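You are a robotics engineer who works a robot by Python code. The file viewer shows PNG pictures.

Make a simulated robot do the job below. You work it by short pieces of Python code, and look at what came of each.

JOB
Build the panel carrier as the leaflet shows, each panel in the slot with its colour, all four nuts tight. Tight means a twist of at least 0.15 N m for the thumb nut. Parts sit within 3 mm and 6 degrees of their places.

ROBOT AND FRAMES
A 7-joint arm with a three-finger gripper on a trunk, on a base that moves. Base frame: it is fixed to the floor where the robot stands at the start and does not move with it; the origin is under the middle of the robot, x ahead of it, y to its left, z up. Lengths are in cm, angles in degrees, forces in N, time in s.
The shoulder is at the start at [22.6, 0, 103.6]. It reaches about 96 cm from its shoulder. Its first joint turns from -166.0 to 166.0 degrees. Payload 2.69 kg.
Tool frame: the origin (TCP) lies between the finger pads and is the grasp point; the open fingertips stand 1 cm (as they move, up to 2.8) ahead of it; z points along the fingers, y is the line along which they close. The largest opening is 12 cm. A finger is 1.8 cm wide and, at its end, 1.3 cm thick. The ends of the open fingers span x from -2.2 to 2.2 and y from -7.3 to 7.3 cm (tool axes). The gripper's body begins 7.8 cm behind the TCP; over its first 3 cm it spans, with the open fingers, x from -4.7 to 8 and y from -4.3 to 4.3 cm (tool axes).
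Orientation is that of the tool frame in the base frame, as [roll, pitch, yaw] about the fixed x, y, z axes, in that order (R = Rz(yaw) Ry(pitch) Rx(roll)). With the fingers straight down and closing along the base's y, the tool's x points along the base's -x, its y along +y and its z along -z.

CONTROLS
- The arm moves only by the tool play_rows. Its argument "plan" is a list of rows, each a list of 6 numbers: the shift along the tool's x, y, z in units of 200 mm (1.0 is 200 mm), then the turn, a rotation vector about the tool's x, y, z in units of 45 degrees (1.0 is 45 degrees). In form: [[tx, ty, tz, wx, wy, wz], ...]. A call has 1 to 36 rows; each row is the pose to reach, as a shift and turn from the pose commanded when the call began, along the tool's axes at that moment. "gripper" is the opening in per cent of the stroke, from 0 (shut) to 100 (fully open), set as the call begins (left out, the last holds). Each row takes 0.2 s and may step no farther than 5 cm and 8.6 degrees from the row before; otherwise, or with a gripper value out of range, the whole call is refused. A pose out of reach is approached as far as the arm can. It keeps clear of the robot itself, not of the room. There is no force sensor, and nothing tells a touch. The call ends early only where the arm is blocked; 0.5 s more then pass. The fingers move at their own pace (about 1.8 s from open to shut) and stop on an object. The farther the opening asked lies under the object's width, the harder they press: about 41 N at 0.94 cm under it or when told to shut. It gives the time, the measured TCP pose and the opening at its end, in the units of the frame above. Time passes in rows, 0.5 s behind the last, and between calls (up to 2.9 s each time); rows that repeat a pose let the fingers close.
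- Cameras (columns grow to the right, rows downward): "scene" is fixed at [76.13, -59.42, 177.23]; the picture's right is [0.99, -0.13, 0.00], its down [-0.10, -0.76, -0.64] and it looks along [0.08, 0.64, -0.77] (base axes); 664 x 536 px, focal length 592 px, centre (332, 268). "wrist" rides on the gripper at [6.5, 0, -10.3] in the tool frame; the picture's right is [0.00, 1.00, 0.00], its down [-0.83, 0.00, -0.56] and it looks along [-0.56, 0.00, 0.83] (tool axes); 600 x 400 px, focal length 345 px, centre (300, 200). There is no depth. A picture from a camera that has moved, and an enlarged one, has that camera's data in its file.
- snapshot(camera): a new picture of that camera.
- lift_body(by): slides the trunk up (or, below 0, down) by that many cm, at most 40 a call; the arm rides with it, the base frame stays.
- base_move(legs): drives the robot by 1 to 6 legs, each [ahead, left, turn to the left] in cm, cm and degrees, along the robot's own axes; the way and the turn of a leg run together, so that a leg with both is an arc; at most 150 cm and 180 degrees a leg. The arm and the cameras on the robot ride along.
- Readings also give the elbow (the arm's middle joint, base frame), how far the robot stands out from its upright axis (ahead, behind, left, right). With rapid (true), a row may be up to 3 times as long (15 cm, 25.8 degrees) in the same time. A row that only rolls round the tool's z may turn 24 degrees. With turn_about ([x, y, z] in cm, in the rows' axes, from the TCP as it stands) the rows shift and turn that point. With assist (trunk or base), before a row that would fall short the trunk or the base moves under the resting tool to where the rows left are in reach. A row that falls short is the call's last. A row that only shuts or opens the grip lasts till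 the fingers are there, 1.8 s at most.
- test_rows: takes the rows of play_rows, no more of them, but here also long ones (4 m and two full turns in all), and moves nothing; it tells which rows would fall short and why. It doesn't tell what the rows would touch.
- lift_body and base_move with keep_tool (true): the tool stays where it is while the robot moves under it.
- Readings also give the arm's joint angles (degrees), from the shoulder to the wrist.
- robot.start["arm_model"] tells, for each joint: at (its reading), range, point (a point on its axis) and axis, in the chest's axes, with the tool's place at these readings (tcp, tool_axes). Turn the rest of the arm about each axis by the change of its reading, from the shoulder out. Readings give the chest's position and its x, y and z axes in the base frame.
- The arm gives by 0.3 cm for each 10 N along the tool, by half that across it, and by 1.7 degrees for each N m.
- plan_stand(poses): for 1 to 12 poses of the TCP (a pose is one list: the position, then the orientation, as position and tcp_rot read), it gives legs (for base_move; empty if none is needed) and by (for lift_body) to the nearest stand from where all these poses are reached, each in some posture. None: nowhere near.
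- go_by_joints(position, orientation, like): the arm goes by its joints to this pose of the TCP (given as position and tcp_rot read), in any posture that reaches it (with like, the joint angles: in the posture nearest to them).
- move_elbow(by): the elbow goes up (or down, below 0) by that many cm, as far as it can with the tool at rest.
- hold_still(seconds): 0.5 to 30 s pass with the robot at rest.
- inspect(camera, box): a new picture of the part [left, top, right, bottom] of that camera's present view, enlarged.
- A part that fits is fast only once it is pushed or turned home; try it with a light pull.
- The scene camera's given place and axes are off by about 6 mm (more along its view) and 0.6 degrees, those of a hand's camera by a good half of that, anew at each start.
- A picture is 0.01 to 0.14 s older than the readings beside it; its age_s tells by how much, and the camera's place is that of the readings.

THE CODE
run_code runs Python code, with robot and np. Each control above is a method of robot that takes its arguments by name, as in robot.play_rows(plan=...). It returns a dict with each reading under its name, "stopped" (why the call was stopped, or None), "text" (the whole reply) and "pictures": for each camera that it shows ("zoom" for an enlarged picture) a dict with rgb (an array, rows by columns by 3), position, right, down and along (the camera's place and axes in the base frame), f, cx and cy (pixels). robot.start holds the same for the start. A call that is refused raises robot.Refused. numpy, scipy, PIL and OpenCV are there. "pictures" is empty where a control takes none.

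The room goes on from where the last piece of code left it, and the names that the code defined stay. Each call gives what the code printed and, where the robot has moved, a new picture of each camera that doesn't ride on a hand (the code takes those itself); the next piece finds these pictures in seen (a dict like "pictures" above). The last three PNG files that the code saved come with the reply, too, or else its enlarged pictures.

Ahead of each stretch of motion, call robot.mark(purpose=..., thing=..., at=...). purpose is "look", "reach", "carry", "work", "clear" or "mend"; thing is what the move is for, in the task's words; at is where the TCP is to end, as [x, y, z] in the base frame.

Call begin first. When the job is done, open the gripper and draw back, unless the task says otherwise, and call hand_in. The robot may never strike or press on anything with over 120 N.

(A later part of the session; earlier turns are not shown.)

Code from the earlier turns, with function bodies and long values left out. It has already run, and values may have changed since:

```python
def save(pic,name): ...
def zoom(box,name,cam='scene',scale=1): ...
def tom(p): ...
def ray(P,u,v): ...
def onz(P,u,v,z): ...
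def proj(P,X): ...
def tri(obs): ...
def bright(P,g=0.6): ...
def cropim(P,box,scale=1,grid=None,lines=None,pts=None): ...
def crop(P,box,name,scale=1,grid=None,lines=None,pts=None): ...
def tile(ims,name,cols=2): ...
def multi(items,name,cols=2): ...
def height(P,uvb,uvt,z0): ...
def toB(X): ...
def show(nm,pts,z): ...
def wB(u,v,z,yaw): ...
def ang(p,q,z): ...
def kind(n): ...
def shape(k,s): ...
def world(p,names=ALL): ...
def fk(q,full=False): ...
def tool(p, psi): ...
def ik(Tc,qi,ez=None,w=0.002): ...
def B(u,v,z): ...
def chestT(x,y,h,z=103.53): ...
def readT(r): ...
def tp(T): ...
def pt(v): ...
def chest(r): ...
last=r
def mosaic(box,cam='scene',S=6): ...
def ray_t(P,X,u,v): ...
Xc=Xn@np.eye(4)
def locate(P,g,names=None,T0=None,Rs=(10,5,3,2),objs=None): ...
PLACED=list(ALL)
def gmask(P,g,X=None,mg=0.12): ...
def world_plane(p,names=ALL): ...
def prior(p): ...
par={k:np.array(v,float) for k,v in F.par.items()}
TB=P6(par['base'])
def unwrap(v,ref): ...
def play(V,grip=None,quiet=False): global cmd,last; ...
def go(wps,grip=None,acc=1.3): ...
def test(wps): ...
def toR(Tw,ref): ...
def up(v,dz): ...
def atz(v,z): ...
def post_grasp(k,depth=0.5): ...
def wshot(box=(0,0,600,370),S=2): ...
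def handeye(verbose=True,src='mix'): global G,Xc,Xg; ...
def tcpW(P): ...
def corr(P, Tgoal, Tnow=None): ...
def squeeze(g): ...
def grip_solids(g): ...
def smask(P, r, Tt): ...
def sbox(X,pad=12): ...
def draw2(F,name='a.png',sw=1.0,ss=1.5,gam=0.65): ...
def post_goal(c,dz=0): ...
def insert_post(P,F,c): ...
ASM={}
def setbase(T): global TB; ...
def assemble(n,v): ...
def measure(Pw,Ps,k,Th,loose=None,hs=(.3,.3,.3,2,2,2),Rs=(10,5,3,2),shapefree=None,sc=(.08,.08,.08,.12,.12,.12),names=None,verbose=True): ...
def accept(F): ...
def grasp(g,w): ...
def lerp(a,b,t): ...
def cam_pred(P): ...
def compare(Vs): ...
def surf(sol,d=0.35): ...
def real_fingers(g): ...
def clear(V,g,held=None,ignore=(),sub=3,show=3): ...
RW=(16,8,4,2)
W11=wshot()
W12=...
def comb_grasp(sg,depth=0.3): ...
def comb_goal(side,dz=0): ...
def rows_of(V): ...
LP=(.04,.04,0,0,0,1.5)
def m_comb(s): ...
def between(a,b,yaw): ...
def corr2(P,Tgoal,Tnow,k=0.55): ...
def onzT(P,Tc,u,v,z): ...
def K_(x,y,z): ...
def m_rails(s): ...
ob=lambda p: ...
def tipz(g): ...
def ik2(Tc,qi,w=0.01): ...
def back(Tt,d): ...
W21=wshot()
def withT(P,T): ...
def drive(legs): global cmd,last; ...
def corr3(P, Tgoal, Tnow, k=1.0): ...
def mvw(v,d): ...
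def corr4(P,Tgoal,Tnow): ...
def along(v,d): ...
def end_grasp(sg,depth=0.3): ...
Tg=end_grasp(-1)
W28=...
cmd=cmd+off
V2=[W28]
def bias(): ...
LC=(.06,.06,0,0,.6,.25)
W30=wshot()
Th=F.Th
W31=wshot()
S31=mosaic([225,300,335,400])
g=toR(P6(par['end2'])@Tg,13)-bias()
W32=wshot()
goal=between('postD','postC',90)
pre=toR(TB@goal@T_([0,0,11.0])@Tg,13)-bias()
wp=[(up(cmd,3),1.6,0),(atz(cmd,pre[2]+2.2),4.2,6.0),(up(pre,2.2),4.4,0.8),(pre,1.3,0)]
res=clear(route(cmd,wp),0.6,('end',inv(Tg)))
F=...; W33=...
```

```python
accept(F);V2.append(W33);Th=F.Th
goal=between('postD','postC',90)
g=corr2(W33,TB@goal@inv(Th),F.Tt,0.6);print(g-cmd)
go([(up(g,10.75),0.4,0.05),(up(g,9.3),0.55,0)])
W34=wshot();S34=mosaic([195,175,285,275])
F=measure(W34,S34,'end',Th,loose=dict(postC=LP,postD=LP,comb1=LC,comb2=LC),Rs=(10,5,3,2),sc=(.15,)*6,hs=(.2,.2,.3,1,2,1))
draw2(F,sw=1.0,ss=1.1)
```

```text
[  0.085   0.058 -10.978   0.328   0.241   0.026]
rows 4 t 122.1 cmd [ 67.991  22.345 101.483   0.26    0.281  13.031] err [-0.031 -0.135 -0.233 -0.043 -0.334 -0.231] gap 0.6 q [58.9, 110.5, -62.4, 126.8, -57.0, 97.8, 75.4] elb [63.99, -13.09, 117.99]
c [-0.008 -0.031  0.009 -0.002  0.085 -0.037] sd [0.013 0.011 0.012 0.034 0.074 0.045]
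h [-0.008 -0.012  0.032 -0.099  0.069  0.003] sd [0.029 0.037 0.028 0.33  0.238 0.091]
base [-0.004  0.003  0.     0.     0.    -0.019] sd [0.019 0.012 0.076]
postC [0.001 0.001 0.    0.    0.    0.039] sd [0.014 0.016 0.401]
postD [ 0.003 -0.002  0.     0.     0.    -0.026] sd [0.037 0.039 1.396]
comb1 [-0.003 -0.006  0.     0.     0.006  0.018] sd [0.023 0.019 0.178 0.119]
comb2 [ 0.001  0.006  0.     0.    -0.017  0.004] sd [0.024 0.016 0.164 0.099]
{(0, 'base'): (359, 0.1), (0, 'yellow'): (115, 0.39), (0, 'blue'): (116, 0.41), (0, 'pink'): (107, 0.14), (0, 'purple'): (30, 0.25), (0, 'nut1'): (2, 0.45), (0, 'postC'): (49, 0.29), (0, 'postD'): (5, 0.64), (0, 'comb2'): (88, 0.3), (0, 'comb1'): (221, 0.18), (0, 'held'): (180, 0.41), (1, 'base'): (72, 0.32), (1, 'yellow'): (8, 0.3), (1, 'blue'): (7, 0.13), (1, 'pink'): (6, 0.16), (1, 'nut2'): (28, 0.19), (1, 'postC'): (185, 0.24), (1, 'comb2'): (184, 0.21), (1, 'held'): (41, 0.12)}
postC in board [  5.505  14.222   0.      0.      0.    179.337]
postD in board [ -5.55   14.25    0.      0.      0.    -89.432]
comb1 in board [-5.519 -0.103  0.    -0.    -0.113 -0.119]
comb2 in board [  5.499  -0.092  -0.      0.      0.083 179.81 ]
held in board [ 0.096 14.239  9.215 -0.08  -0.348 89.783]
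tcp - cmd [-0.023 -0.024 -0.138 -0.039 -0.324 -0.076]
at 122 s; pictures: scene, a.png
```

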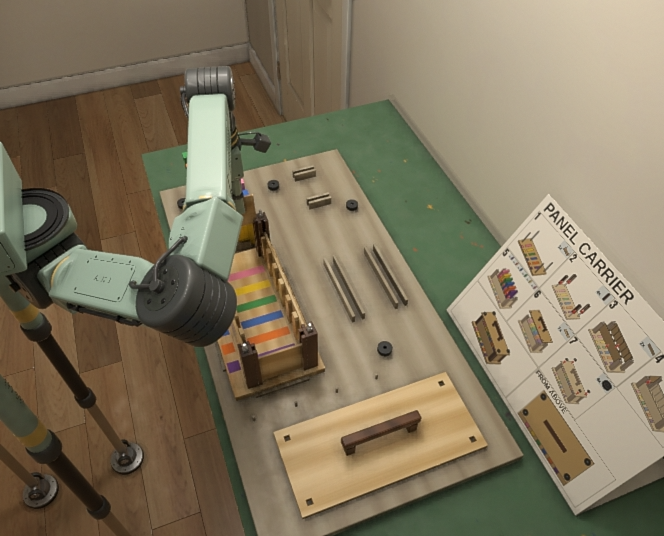

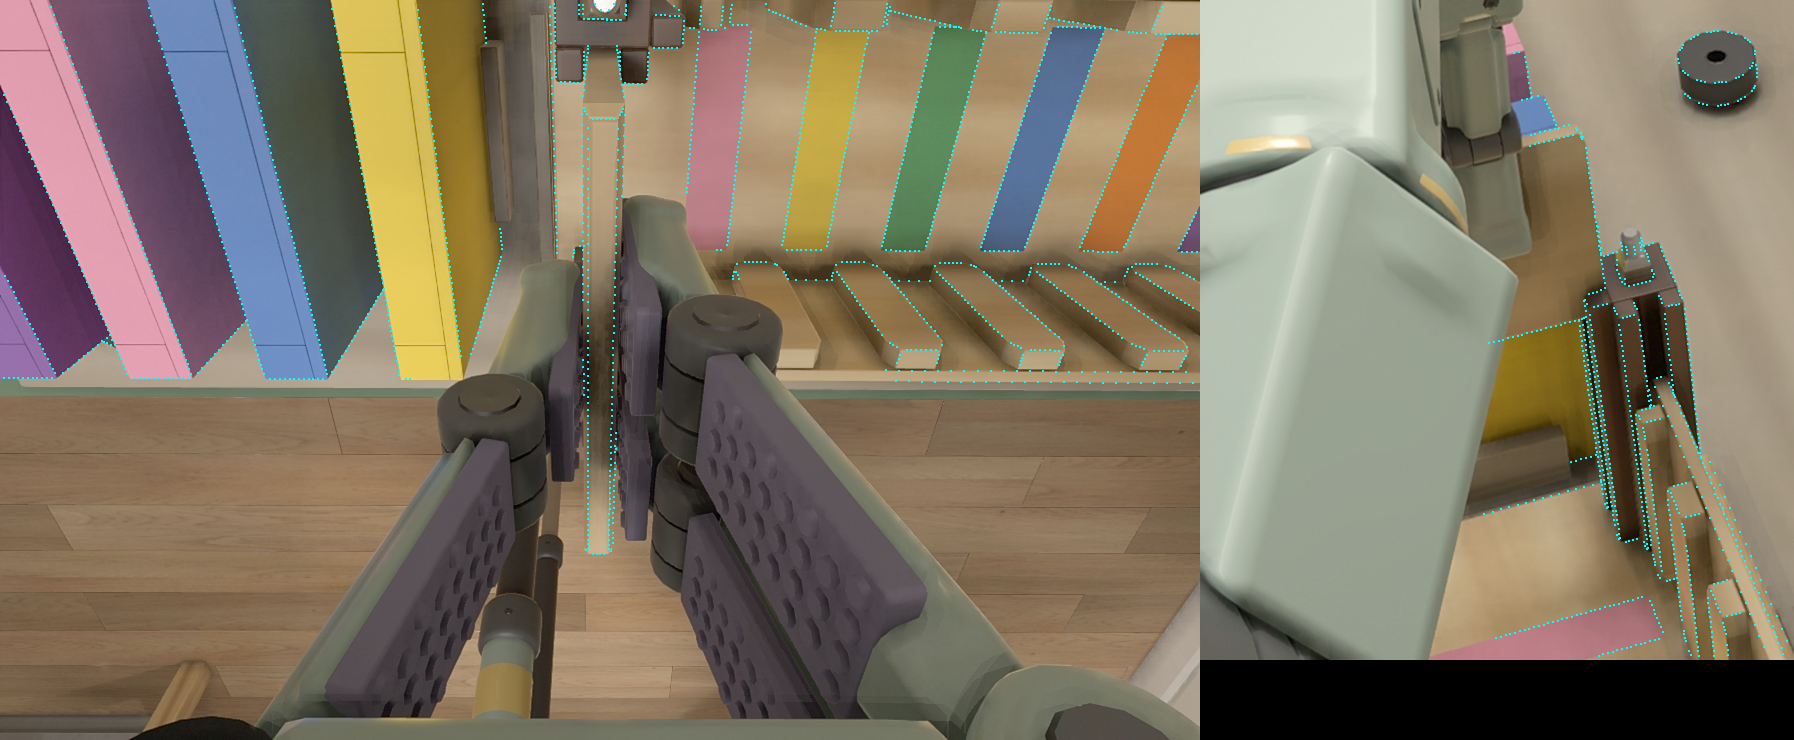

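```python
accept(F);V2.append(W34);Th=F.Th
g=corr2(W34,TB@goal@inv(Th),F.Tt,0.3);print(g-cmd)
go([(up(g,8.4),1.0,0.2),(up(g,1.2),2.2,0),(up(g,-0.05),0.8,0)])
W35=wshot()
F=measure(W35,None,'end',Th,loose=dict(postC=LP,postD=LP,comb1=LC,comb2=LC),Rs=(10,5,3,2),sc=(.15,)*6,hs=(.1,.1,.2,1,1,1))
draw2(F,sw=1.0,ss=1.1)
```

```text
[-0.07  -0.036 -9.289 -0.048  0.207 -0.041]
rows 7 t 123.8 cmd [67.92  22.309 92.144  0.213  0.487 12.989] err [ 0.08  -0.099 -0.004  0.057 -0.323 -0.09 ] gap 0.6 q [58.8, 104.8, -74.2, 134.2, -68.3, 90.3, 77.7] elb [65.25, -13.73, 113.9]
c [ 0.015 -0.06  -0.013  0.01   0.046 -0.017] sd [0.009 0.01  0.011 0.029 0.057 0.067]
h [-0.003  0.008  0.003  0.004  0.038 -0.021] sd [0.074 0.086 0.089 0.953 0.603 0.115]
base [-0.003  0.004  0.     0.     0.     0.005] sd [0.027 0.013 0.086]
postC [-0.011  0.005  0.     0.     0.    -0.037] sd [0.01  0.007 0.248]
postD [-0.002 -0.017  0.     0.     0.     0.138] sd [0.027 0.029 1.001]
comb1 [ 0.008  0.013  0.     0.     0.086 -0.006] sd [0.025 0.023 0.235 0.187]
comb2 [-0.003  0.013  0.     0.    -0.033 -0.016] sd [0.027 0.01  0.227 0.132]
{(0, 'base'): (282, 0.15), (0, 'yellow'): (153, 0.59), (0, 'blue'): (104, 0.19), (0, 'pink'): (4, 0.22), (0, 'postC'): (131, 0.6), (0, 'postD'): (41, 0.58), (0, 'comb2'): (116, 0.37), (0, 'comb1'): (117, 0.18), (0, 'held'): (146, 0.41)}
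postC in board [  5.516  14.217   0.      0.      0.    179.3  ]
postD in board [ -5.566  14.252   0.      0.      0.    -89.294]
comb1 in board [-5.511 -0.09   0.    -0.    -0.026 -0.126]
comb2 in board [  5.502  -0.104  -0.      0.      0.116 179.794]
held in board [ 0.059 14.282  0.023  0.016 -0.081 89.757]
tcp - cmd [ 0.044  0.045  0.006  0.079 -0.243 -0.034]
at 124 s; pictures: scene, a.png
```

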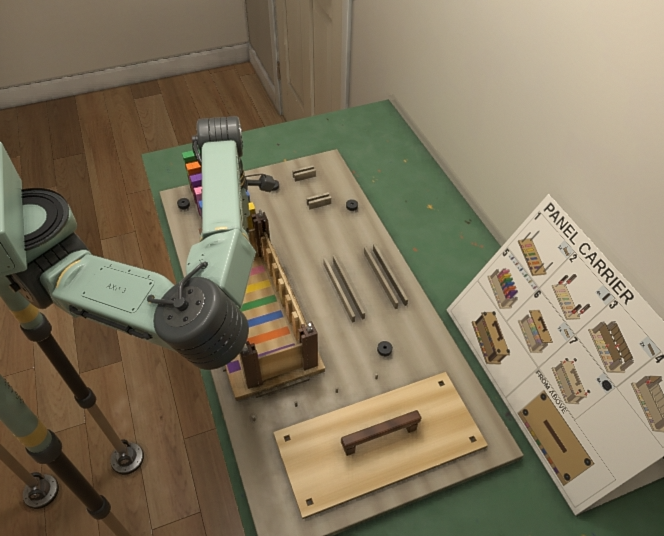

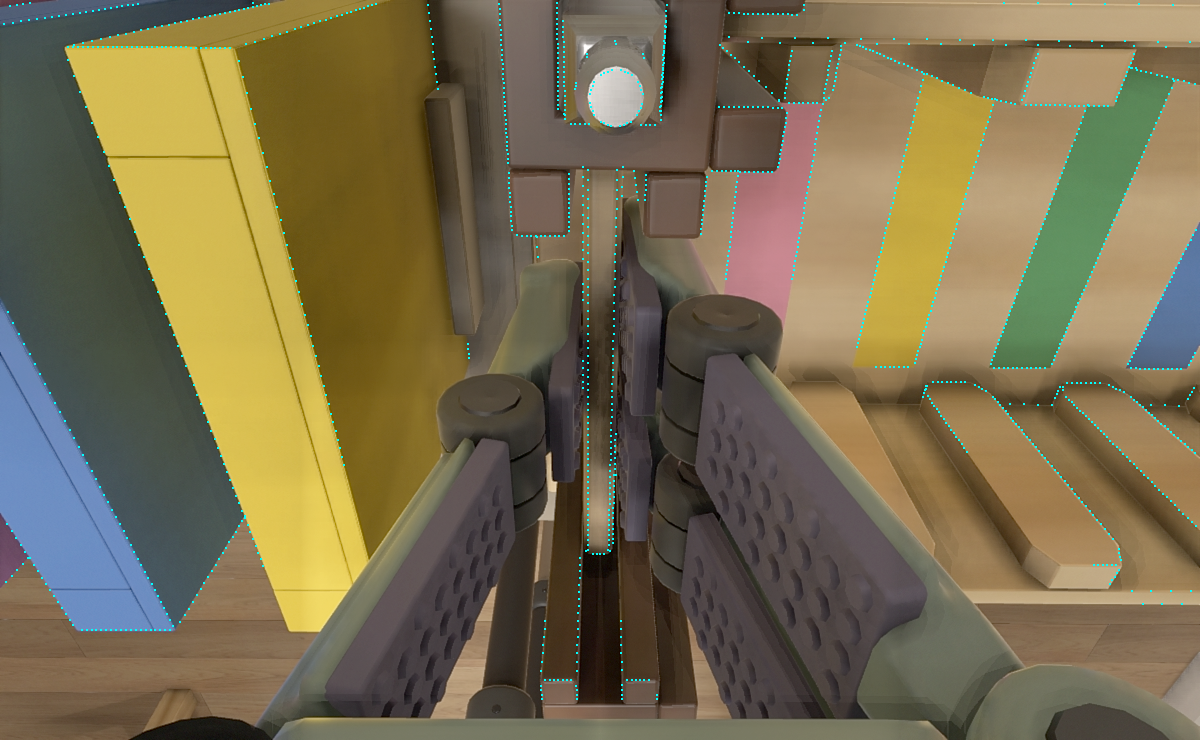

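```python
accept(F);V2.append(W35);assemble('end2',[0.03,14.26,0,0,0,89.8])
for x in(0.9,0.6):
  for p in[(316,275),(311,295),(290,318),(260,353),(233,385)]:
    o,d=ray_t(W21,Xc,*p);X=o+d*(x-o[0])/d[0];print(x,p,'thick %.2f  from tip %.2f'%(-X[1]-8.33/2,tipz(8.33)-X[2]))
multi([(bright(W28,.5),[400,430,780,730],2.4,None),(bright(W11,.5),[0,380,260,700],2.4,None)],'a.png')
P=mosaic([0,0,200,200],'wrist',3);crop(bright(W12,.6),[0,0,560,200],'b.png',scale=2.5)
```

```text
0.9 (316, 275) thick 1.33  from tip 0.22
0.9 (311, 295) thick 1.12  from tip 1.11
0.9 (290, 318) thick 1.17  from tip 2.03
0.9 (260, 353) thick 1.19  from tip 3.23
0.9 (233, 385) thick 1.21  from tip 4.17
0.6 (316, 275) thick 1.62  from tip -0.46
0.6 (311, 295) thick 1.40  from tip 0.48
0.6 (290, 318) thick 1.45  from tip 1.45
0.6 (260, 353) thick 1.48  from tip 2.72
0.6 (233, 385) thick 1.50  from tip 3.70
at 124 s; pictures: a.png, b.png
```

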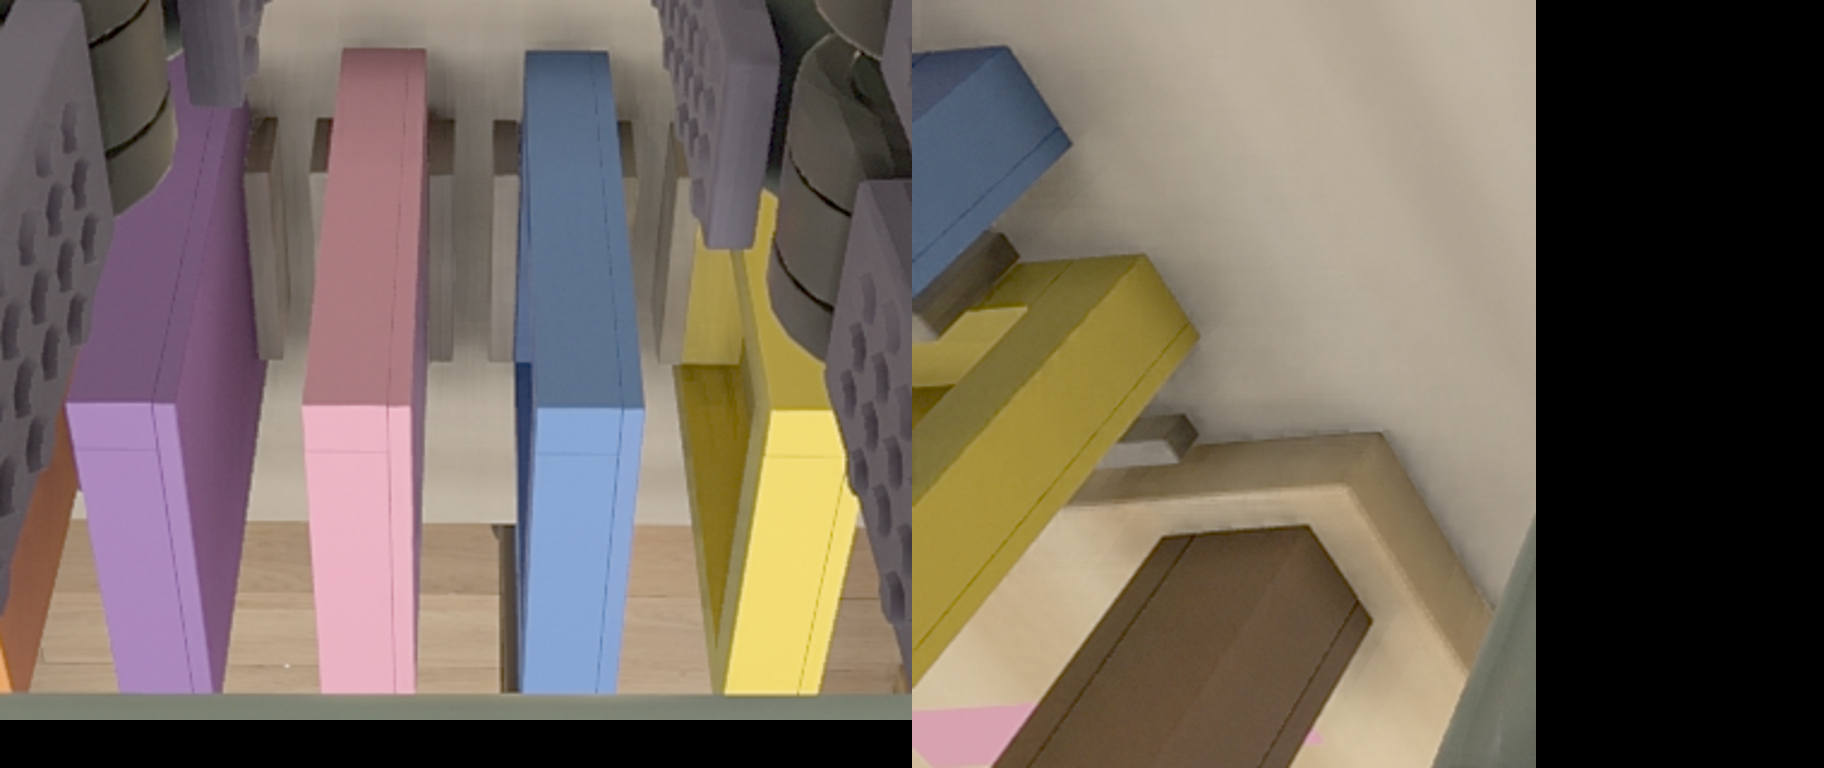

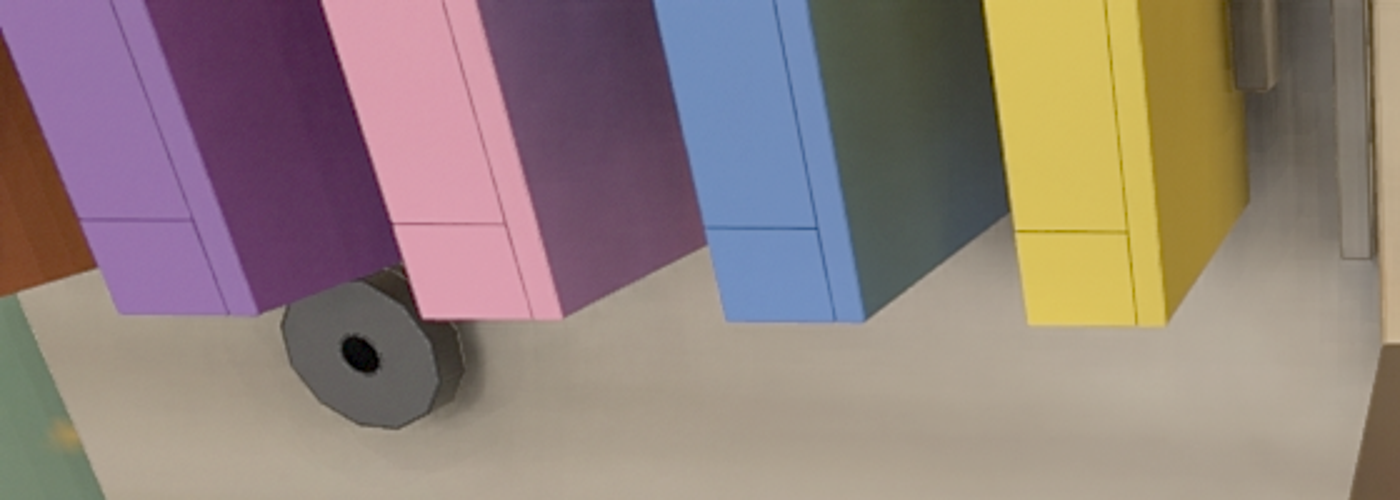

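```python
SLOT=dict(purple=-10,orange=-6,blue=-2,green=2,yellow=6,pink=10)
Hp=par['s_panel'][2];Tgp=pt([0,0,Hp+0.1,0,0,0])
def slot_goal(c):
    v=SLOT[c];a=ap(ASM['comb1'],[0,v,0]);b=ap(ASM['comb2'],[0,-v,0]);d=b-a
    return P6([*(a+b)[:2]/2,0,0,0,np.degrees(np.arctan2(d[1],d[0]))])
def minclear(res,skip=('mat','racks')): return min([d for (a,b),(d,i) in res.items() if b not in skip]+[3])
def fetch_panel(c,prev,open_=2.7):
    g=toR(P6(par[c])@Tgp,13)-bias()
    wp=[(up(cmd,3.0),2.5,0),(atz(cmd,100.6),4,1.6),(atz(g,100.3),4.4,2.2),(up(g,3.2),2.5,0),(g,1.8,0)]
    res=clear(route(cmd,wp),open_)
    assert minclear(res)>0.2
    robot.mark(purpose='clear',thing=prev,at=list(atz(cmd,100.6)[:3]))
    squeeze(open_)
    robot.mark(purpose='reach',thing=c+' panel',at=list(g[:3]))
    go(wp);squeeze(0.8)
    assert 1.6<last['finger_gap']<2.15
    PLACED.remove(c)
    pre=toR(TB@slot_goal(c)@T_([0,0,7.8])@Tgp,13)-bias()
    wp=[(up(cmd,3),1.8,0),(up(pre,5.6)*[0,0,1,0,0,0]+cmd*[1,1,0,1,1,1],4.2,1.8),(up(pre,5.6),4.4,1.6 if SLOT[c]>8 else 3.0),(pre,1.8,0)]
    res=clear(route(cmd,wp),1.92,('panel',inv(Tgp)))
    assert minclear(res)>0.45
    robot.mark(purpose='carry',thing=c+' panel',at=list(up(pre,-7.8)[:3]))
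    go(wp)
    P=wshot();v=SLOT[c];S=mosaic(sbox([B(-7,v-3,5),B(7,v-3,5),B(-6,v+1,19),B(6,v+1,19)],8))
    F=measure(P,S,'panel',inv(Tgp),loose=dict(comb1=LC,comb2=LC),Rs=RW,sc=(.15,)*6,hs=(.2,.2,.2,1.5,1,1))
    draw2(F,sw=1.0,ss=1.1);print('goal',toP6(slot_goal(c)))
    return P,F
P,F=fetch_panel('purple','second end wall')
```

```text
clearance: [(('hand', 'purple'), 0.38, 13), (('hand', 'orange'), 0.44, 13), (('hand', 'pink'), 0.45, 11), (('hand', 'yellow'), 0.68, 0), (('hand', 'end2'), 1.04, 0), (('hand', 'postC'), 1.39, 1)] rows 14
rows 1 t 124.6 cmd [67.92  22.309 92.144  0.213  0.487 12.989] err [ 0.12   0.061 -0.164  0.163  0.112 -0.092] gap 2.67 q [58.8, 104.6, -74.4, 134.1, -68.2, 90.2, 77.5] elb [65.2, -13.85, 113.91]
rows 14 t 127.8 cmd [64.255 39.334 94.129 -0.027  0.089 13.335] err [ 0.005 -0.054 -0.089 -0.019  0.105 -0.035] gap 2.67 q [26.3, 108.5, -78.3, 119.5, -68.1, 90.7, 94.8] elb [72.63, 4.48, 115.81]
rows 1 t 128.7 cmd [64.255 39.334 94.129 -0.027  0.089 13.335] err [ 0.015 -0.094 -0.089 -0.265 -0.158 -0.035] gap 1.87 q [26.2, 108.6, -78.4, 119.4, -68.0, 90.9, 94.9] elb [72.61, 3.9, 115.98]
clearance: [(('held', 'mat'), 0.22, 0), (('held', 'comb2'), 0.64, 20), (('held', 'comb1'), 0.66, 20), (('hand', 'orange'), 0.83, 0), (('hand', 'pink'), 0.84, 2), (('held', 'base'), 1.38, 11)] rows 21
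rows 21 t 133.2 cmd [ 73.471  -1.393 103.299  -0.027   0.089  13.116] err [-0.001 -0.057 -0.149 -0.093 -0.015  0.284] gap 1.87 q [92.6, 106.4, -61.8, 118.6, -61.2, 105.4, 33.6] elb [47.78, -24.43, 115.63]
c [-0.007 -0.009  0.031  0.001 -0.016 -0.14 ] sd [0.014 0.014 0.014 0.039 0.057 0.037]
h [ 0.018  0.211 -0.007  1.366 -0.167 -0.07 ] sd [0.019 0.019 0.024 0.109 0.108 0.103]
base [ 0.012 -0.014  0.     0.     0.    -0.061] sd [0.009 0.006 0.042]
comb1 [ 0.002  0.009  0.     0.    -0.057  0.009] sd [0.019 0.014 0.156 0.071]
comb2 [ 0.01  -0.017  0.     0.     0.073 -0.023] sd [0.025 0.021 0.21  0.104]
{(0, 'base'): (320, 0.11), (0, 'lid'): (80, 0.1), (0, 'postB'): (56, 0.58), (0, 'postD'): (25, 0.96), (0, 'comb2'): (52, 0.23), (0, 'comb1'): (276, 0.21), (0, 'end1'): (71, 0.71), (0, 'end2'): (6, 1.7), (0, 'held'): (114, 0.45), (1, 'base'): (233, 0.18), (1, 'postA'): (102, 0.26), (1, 'postB'): (150, 0.44), (1, 'comb2'): (44, 0.2), (1, 'comb1'): (163, 0.34), (1, 'end1'): (80, 0.49), (1, 'held'): (184, 0.4)}
comb1 in board [-5.509 -0.081  0.    -0.    -0.084 -0.116]
comb2 in board [  5.492  -0.087   0.      0.      0.043 179.771]
held in board [-0.112 -9.862  7.686  1.339 -0.     0.177]
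tcp - cmd [-0.076 -0.005 -0.134 -0.032  0.026  0.308]
goal [ -0.033 -10.097   0.      0.      0.     -0.073]
at 133 s; pictures: scene, a.png
```

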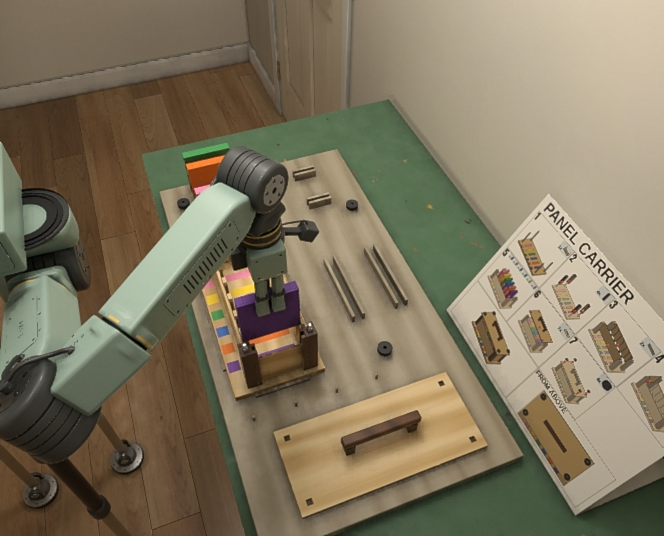

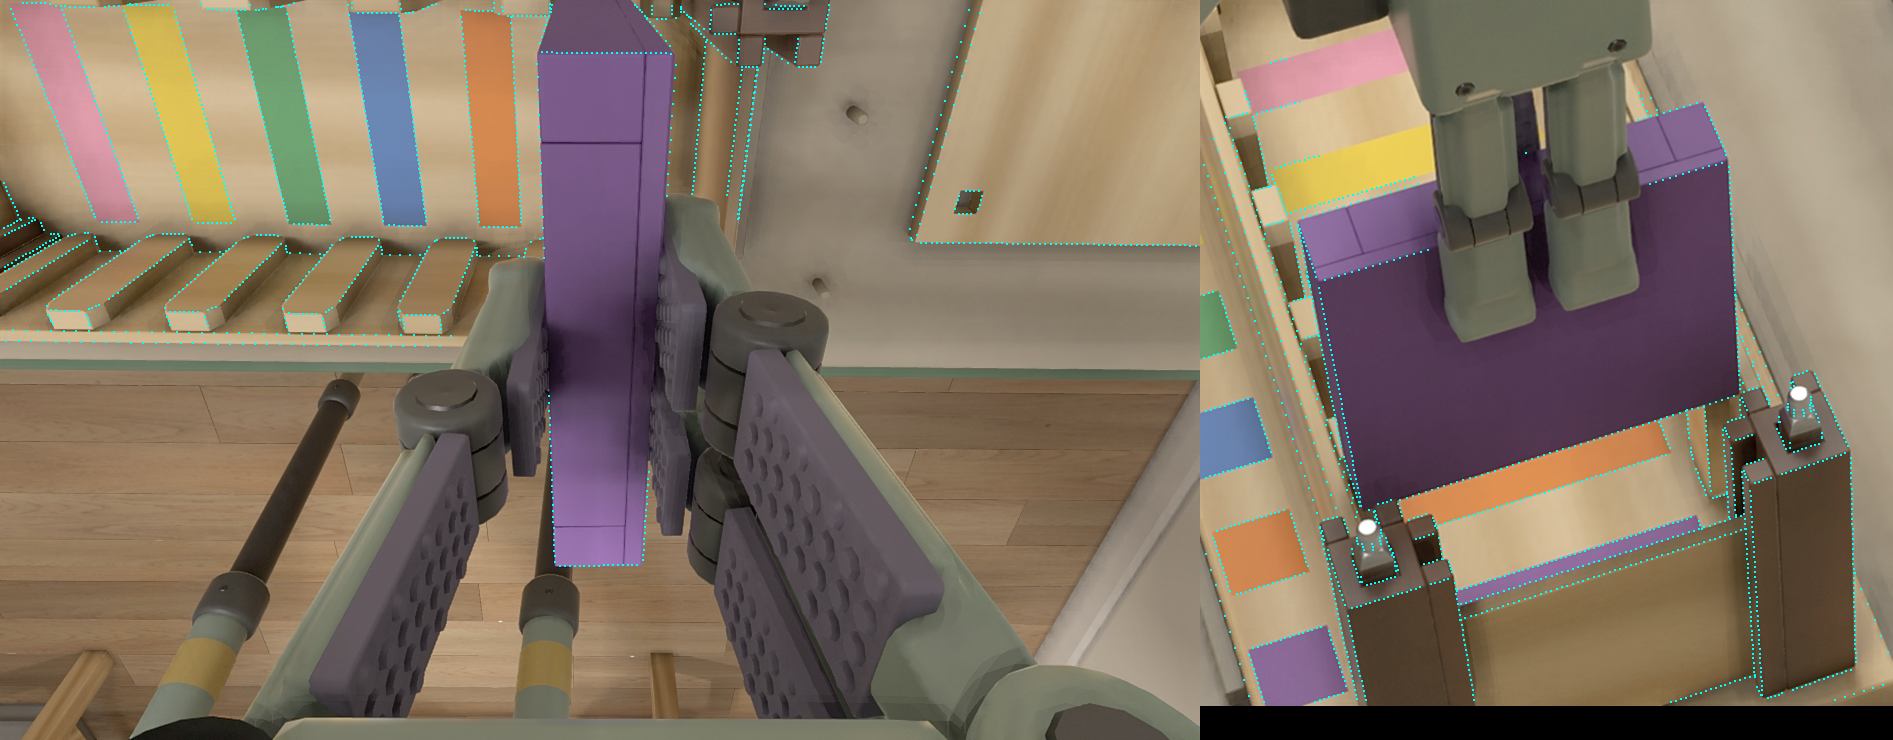

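```python
def insert_panel(c,P,F):
    accept(F);V2.append(P);Th=F.Th;goal=slot_goal(c)
    g=corr2(P,TB@goal@inv(Th),F.Tt,0.4);print(g-cmd)
    go([(up(g,7.5),0.45,0.05),(up(g,6.3),0.6,0),(up(g,1.2),2.0,0),(up(g,-0.05),0.8,0)])
    P=wshot()
    F=measure(P,None,'panel',Th,loose=dict(comb1=LC,comb2=LC),Rs=(12,6,3,2),sc=(.15,)*6,hs=(.1,.1,.3,1.5,1,1))
    draw2(F,'b.png',sw=1.0)
    accept(F);V2.append(P);v=toP6(inv(TB)@F.To);assemble(c,[v[0],v[1],0,0,0,v[5]])
    return F,v
F,v=insert_panel('purple',P,F)
```

```text
[ 0.036  0.033 -7.741 -1.338 -0.219 -0.071]
rows 9 t 135.3 cmd [73.507 -1.36  95.508 -1.365 -0.129 13.045] err [ 0.003 -0.07   0.052  0.076 -0.066 -0.043] gap 1.87 q [94.6, 104.9, -71.7, 125.6, -68.1, 96.3, 34.6] elb [47.07, -25.04, 114.0]
c [0.013 0.017 0.023 0.116 0.034 0.065] sd [0.044 0.037 0.019 0.067 0.072 0.112]
h [-0.069  0.006 -0.037  0.026  0.339 -0.004] sd [0.065 0.076 0.042 0.436 0.334 0.108]
base [-0.02  -0.007  0.     0.     0.     0.081] sd [0.058 0.029 0.125]
comb1 [-0.014  0.014  0.     0.     0.073 -0.026] sd [0.022 0.017 0.171 0.127]
comb2 [-0.011 -0.003  0.     0.     0.053 -0.012] sd [0.023 0.013 0.196 0.088]
{(0, 'base'): (303, 0.12), (0, 'lid'): (74, 0.09), (0, 'postB'): (111, 0.74), (0, 'comb2'): (173, 0.21), (0, 'comb1'): (220, 0.2), (0, 'end1'): (43, 0.38), (0, 'held'): (107, 0.4)}
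comb1 in board [-5.523 -0.067 -0.    -0.    -0.011 -0.143]
comb2 in board [  5.503  -0.084   0.     -0.     -0.01  179.759]
held in board [ -0.031 -10.035  -0.008   0.251   0.281  -0.405]
tcp - cmd [ 0.02   0.005  0.002  0.231 -0.053 -0.121]
at 135 s; pictures: scene, b.png
```

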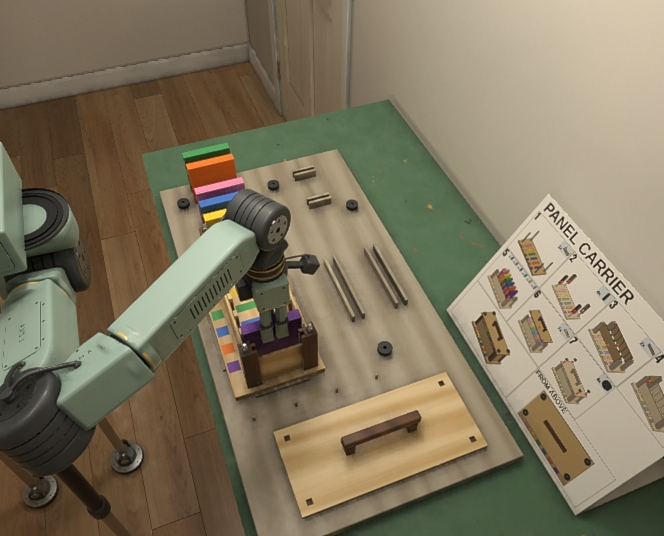

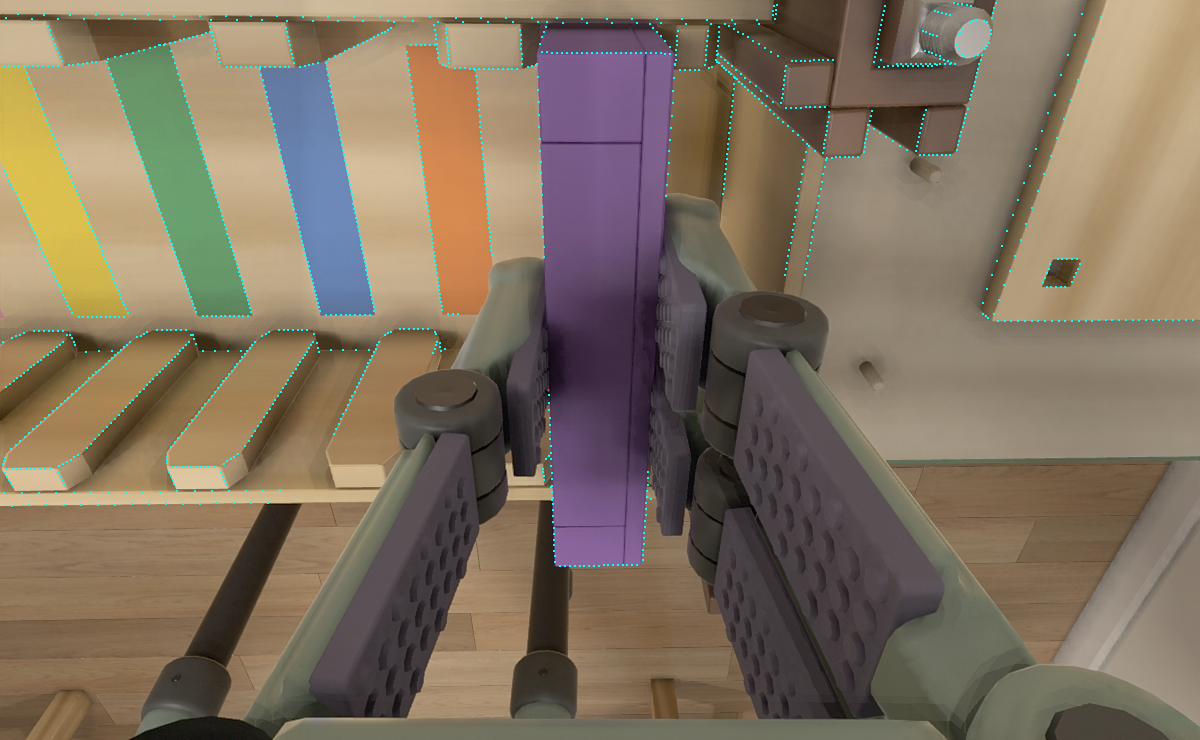

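```python
Thp=inv(Tgp)@D6([0,0.21,0,1.35,0,0])
def fetch_panel(c,prev,open_=2.6):
    g=toR(P6(par[c])@Tgp,13)-bias()
    wp=[(up(cmd,3.0),2.5,0),(atz(cmd,100.6),4,1.6),(atz(g,100.3),4.4,2.2),(up(g,3.2),2.5,0),(g,1.8,0)]
    res=clear(route(cmd,wp),open_)
    assert minclear(res)>0.15
    robot.mark(purpose='clear',thing=prev,at=list(atz(cmd,100.6)[:3]))
    squeeze(open_)
    robot.mark(purpose='reach',thing=c+' panel',at=list(g[:3]))
    go(wp);squeeze(0.8)
    assert 1.6<last['finger_gap']<2.15
    PLACED.remove(c)
    pre=toR(TB@slot_goal(c)@T_([0,0,7.85])@inv(Thp),13)-bias()
    wp=[(up(cmd,3),1.8,0),(atz(cmd,pre[2]+5.6),4.2,1.8),(up(pre,5.6),4.4,1.6),(pre,2.2,0)]
    res=clear(route(cmd,wp),1.92,('panel',Thp))
    assert minclear(res)>0.45
    robot.mark(purpose='carry',thing=c+' panel',at=list(up(pre,-7.85)[:3]))
    go(wp)
    P=wshot();v=SLOT[c];S=mosaic(sbox([B(-7,v-3,5),B(7,v-3,5),B(-6,v+1,19),B(6,v+1,19)],8))
    lo=dict(comb1=LC,comb2=LC)
    if prev.split()[0] in SLOT: lo[prev.split()[0]]=(.1,.1,.05,.5,.3,.5)
    F=measure(P,S,'panel',Thp,loose=lo,Rs=RW,sc=(.15,)*6,hs=(.2,.2,.2,1.5,1,1))
    draw2(F,sw=1.0,ss=1.1);print('goal',toP6(slot_goal(c)))
    return P,F
P,F=fetch_panel('orange','purple panel')
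```

```text
clearance: [(('hand', 'purple'), 0.25, 1), (('hand', 'orange'), 0.34, 18), (('hand', 'green'), 0.49, 18), (('hand', 'end1'), 1.36, 0), (('hand', 'postB'), 1.5, 0), (('hand', 'postA'), 1.58, 0)] rows 19
rows 1 t 135.9 cmd [73.507 -1.36  95.508 -1.365 -0.129 13.045] err [ 0.063 -0.09  -0.218  0.076 -0.066 -0.043] gap 2.65 q [94.6, 104.9, -71.9, 125.7, -68.2, 96.2, 34.6] elb [47.07, -25.04, 114.0]
rows 19 t 140.2 cmd [63.316 43.329 94.136 -0.04   0.068 13.308] err [ 0.004 -0.029 -0.076 -0.131 -0.212  0.191] gap 2.65 q [19.0, 109.5, -80.9, 114.7, -68.6, 90.0, 96.9] elb [72.53, 8.49, 116.1]
rows 1 t 141.1 cmd [63.316 43.329 94.136 -0.04   0.068 13.308] err [ 0.004  0.001 -0.036 -0.618 -0.327 -0.009] gap 1.85 q [18.8, 109.7, -81.0, 114.5, -68.4, 90.3, 96.9] elb [72.24, 8.88, 116.44]
clearance: [(('held', 'mat'), 0.21, 0), (('held', 'comb2'), 0.7, 20), (('held', 'comb1'), 0.72, 20), (('hand', 'green'), 0.83, 0), (('held', 'nut1'), 1.18, 0), (('held', 'base'), 1.43, 11)] rows 21
rows 21 t 145.7 cmd [ 72.55    2.529 103.359  -1.354  -0.239  13.113] err [ 0.01  -0.169 -0.189 -0.031  0.014  0.188] gap 1.85 q [89.4, 108.8, -61.1, 121.7, -59.3, 103.6, 40.4] elb [49.35, -23.37, 117.17]
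c [-0.019  0.014 -0.006 -0.049  0.048 -0.02 ] sd [0.013 0.017 0.012 0.041 0.055 0.035]
h [ 0.023  0.023  0.047  0.148  0.053 -0.023] sd [0.017 0.02  0.022 0.115 0.102 0.104]
base [ 0.024 -0.002  0.     0.     0.    -0.107] sd [0.007 0.008 0.035]
comb1 [ 0.021 -0.014  0.     0.    -0.154  0.052] sd [0.019 0.014 0.155 0.063]
comb2 [ 0.003 -0.007  0.     0.     0.05   0.026] sd [0.037 0.018 0.316 0.084]
purple [ 0.072 -0.03  -0.008 -0.146  0.054  0.112] sd [0.035 0.047 0.022 0.271 0.212 0.205]
{(0, 'base'): (258, 0.15), (0, 'lid'): (70, 0.09), (0, 'postA'): (24, 0.99), (0, 'postB'): (62, 0.61), (0, 'postC'): (6, 0.19), (0, 'postD'): (87, 0.79), (0, 'comb2'): (68, 0.15), (0, 'comb1'): (236, 0.23), (0, 'end1'): (80, 0.34), (0, 'end2'): (28, 1.53), (0, 'purple'): (54, 0.65), (0, 'held'): (111, 0.43), (1, 'base'): (169, 0.17), (1, 'postA'): (44, 0.33), (1, 'postB'): (89, 0.43), (1, 'postD'): (9, 0.64), (1, 'comb2'): (40, 0.63), (1, 'comb1'): (210, 0.43), (1, 'end1'): (42, 0.39), (1, 'end2'): (6, 2.25), (1, 'purple'): (128, 0.44), (1, 'held'): (189, 0.42)}
comb1 in board [-5.502 -0.081  0.    -0.    -0.164 -0.09 ]
comb2 in board [  5.501  -0.076   0.     -0.     -0.061 179.786]
purple in board [  0.04  -10.065  -0.008  -0.146   0.055  -0.293]
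held in board [-0.054 -6.144  7.812  0.087  0.138  0.029]
tcp - cmd [-0.013 -0.088 -0.12  -0.033 -0.035  0.09 ]
goal [-0.03  -6.075  0.     0.     0.    -0.086]
at 146 s; pictures: scene, a.png
```

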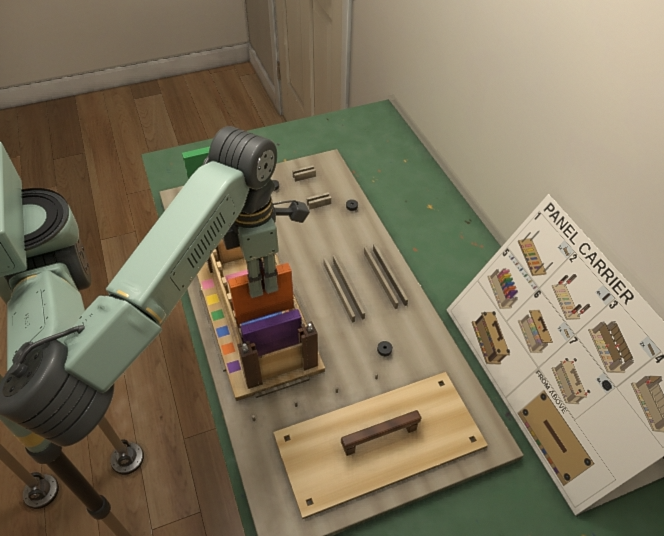

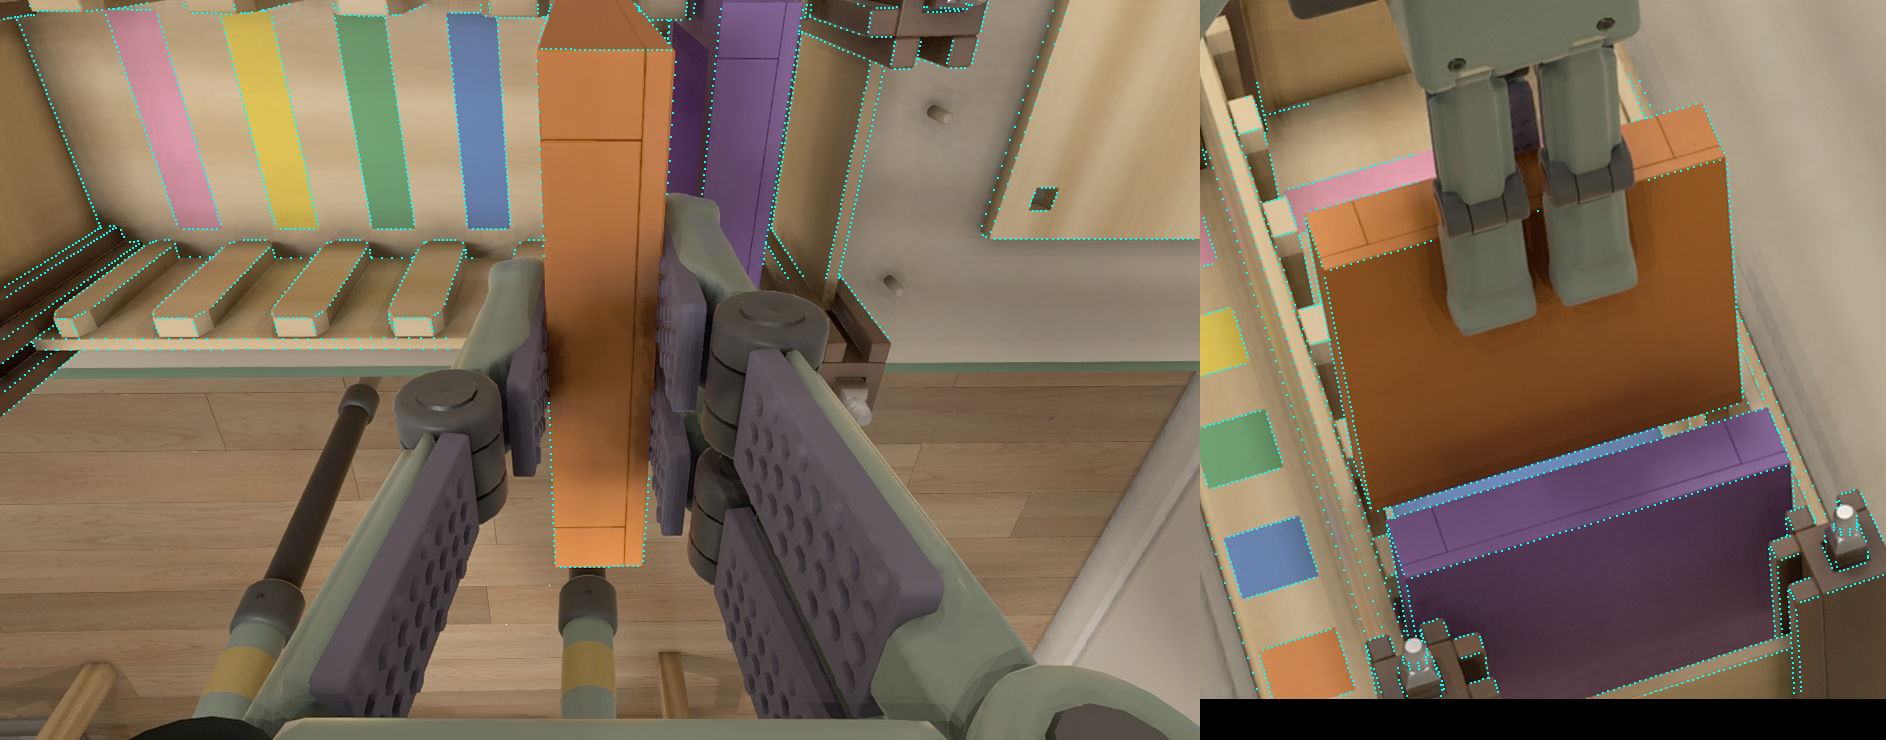

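```python
F,v=insert_panel('orange',P,F)
assert abs(v[2])<0.15
P,F=fetch_panel('blue','orange panel')
```

```text
[-0.001  0.036 -7.859 -0.096 -0.117  0.01 ]
rows 8 t 147.6 cmd [72.548  2.565 95.45  -1.45  -0.356 13.123] err [ 0.012 -0.105  0.08   0.035 -0.179 -0.025] gap 1.85 q [90.2, 103.7, -69.8, 129.0, -67.8, 97.2, 42.2] elb [49.63, -24.49, 113.45]
c [-0.013  0.03   0.044  0.026  0.007  0.034] sd [0.05  0.04  0.012 0.058 0.077 0.122]
h [-0.057 -0.012 -0.034 -0.07   0.249  0.003] sd [0.059 0.073 0.04  0.422 0.313 0.112]
base [ 0.006 -0.008  0.     0.     0.     0.003] sd [0.059 0.031 0.132]
comb1 [-0.013  0.011  0.     0.     0.196 -0.023] sd [0.024 0.016 0.171 0.123]
comb2 [-0.006 -0.005  0.     0.    -0.063  0.016] sd [0.022 0.012 0.192 0.072]
{(0, 'base'): (295, 0.24), (0, 'lid'): (48, 0.11), (0, 'postB'): (91, 0.91), (0, 'postD'): (7, 1.24), (0, 'comb2'): (196, 0.23), (0, 'comb1'): (216, 0.19), (0, 'end1'): (68, 0.39), (0, 'purple'): (94, 0.47), (0, 'held'): (105, 0.42)}
comb1 in board [-5.516 -0.07  -0.    -0.     0.032 -0.114]
comb2 in board [  5.506  -0.072   0.     -0.      0.002 179.801]
held in board [-0.047 -6.129 -0.01  -0.024  0.181 -0.064]
tcp - cmd [ 0.02  -0.09   0.     0.07  -0.126 -0.016]
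clearance: [(('hand', 'orange'), 0.22, 0), (('hand', 'blue'), 0.32, 15), (('hand', 'purple'), 0.35, 1), (('hand', 'pink'), 0.48, 15), (('hand', 'yellow'), 0.51, 13), (('hand', 'postC'), 1.93, 10)] rows 16
rows 1 t 148.4 cmd [72.548  2.565 95.45  -1.45  -0.356 13.123] err [ 0.052 -0.055 -0.18   0.035 -0.179 -0.025] gap 2.62 q [90.2, 103.6, -70.0, 129.1, -68.0, 97.1, 42.3] elb [49.32, -24.69, 113.56]
rows 16 t 152.0 cmd [66.142 31.348 94.141 -0.036  0.065 13.274] err [-0.002 -0.178 -0.251  0.23  -0.019 -0.074] gap 2.62 q [41.9, 108.3, -75.1, 127.6, -66.5, 89.9, 88.0] elb [69.89, -4.63, 115.84]
rows 1 t 153.0 cmd [66.142 31.348 94.141 -0.036  0.065 13.274] err [-0.012 -0.208 -0.261 -0.159 -0.11  -0.074] gap 1.84 q [41.7, 108.5, -75.2, 127.5, -66.4, 90.0, 88.0] elb [70.06, -4.63, 116.54]
clearance: [(('held', 'mat'), 0.22, 0), (('held', 'comb2'), 0.71, 16), (('held', 'comb1'), 0.72, 16), (('hand', 'pink'), 0.82, 0), (('hand', 'yellow'), 0.85, 2), (('held', 'base'), 1.43, 8)] rows 17
rows 17 t 156.8 cmd [ 71.676   6.441 103.363  -1.35   -0.242  13.09 ] err [ 0.004 -0.271 -0.163  0.303 -0.108  0.209] gap 1.84 q [82.9, 106.4, -58.8, 123.7, -59.0, 105.8, 49.1] elb [53.11, -22.56, 115.7]
c [ 0.026  0.018  0.099 -0.029 -0.014 -0.082] sd [0.012 0.016 0.009 0.039 0.057 0.037]
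h [ 0.015  0.025  0.107  0.165 -0.062  0.   ] sd [0.017 0.02  0.024 0.113 0.107 0.097]
base [-0.011  0.014  0.     0.     0.     0.019] sd [0.006 0.007 0.036]
comb1 [ 0.021 -0.015  0.     0.    -0.261 -0.012] sd [0.022 0.014 0.175 0.075]
comb2 [ 0.013  0.003  0.     0.     0.068 -0.021] sd [0.035 0.018 0.296 0.077]
orange [ 0.049 -0.028 -0.012 -0.132  0.003  0.045] sd [0.034 0.042 0.02  0.24  0.2   0.203]
{(0, 'base'): (224, 0.29), (0, 'lid'): (59, 0.13), (0, 'yellow'): (10, 0.49), (0, 'postA'): (80, 0.57), (0, 'postB'): (66, 0.58), (0, 'postC'): (30, 0.12), (0, 'postD'): (163, 0.71), (0, 'comb2'): (73, 0.31), (0, 'comb1'): (170, 0.27), (0, 'end1'): (65, 0.21), (0, 'end2'): (89, 1.05), (0, 'purple'): (86, 0.56), (0, 'orange'): (64, 0.33), (0, 'held'): (113, 0.48), (1, 'base'): (128, 0.15), (1, 'postB'): (23, 0.56), (1, 'postC'): (4, 1.26), (1, 'postD'): (7, 0.15), (1, 'comb2'): (60, 0.69), (1, 'comb1'): (180, 0.5), (1, 'end2'): (1, 1.35), (1, 'purple'): (115, 0.21), (1, 'orange'): (130, 0.43), (1, 'held'): (190, 0.34)}
comb1 in board [-5.495 -0.085 -0.    -0.001 -0.229 -0.125]
comb2 in board [  5.494  -0.074   0.     -0.     -0.065 179.78 ]
orange in board [ 0.002 -6.157 -0.012 -0.132  0.003 -0.018]
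held in board [ 0.003 -2.136  7.811  0.276 -0.022  0.121]
tcp - cmd [ 0.007 -0.112 -0.185  0.141 -0.039  0.202]
goal [-0.01  -2.071  0.     0.     0.    -0.008]
at 157 s; pictures: scene, b.png, a.png
```

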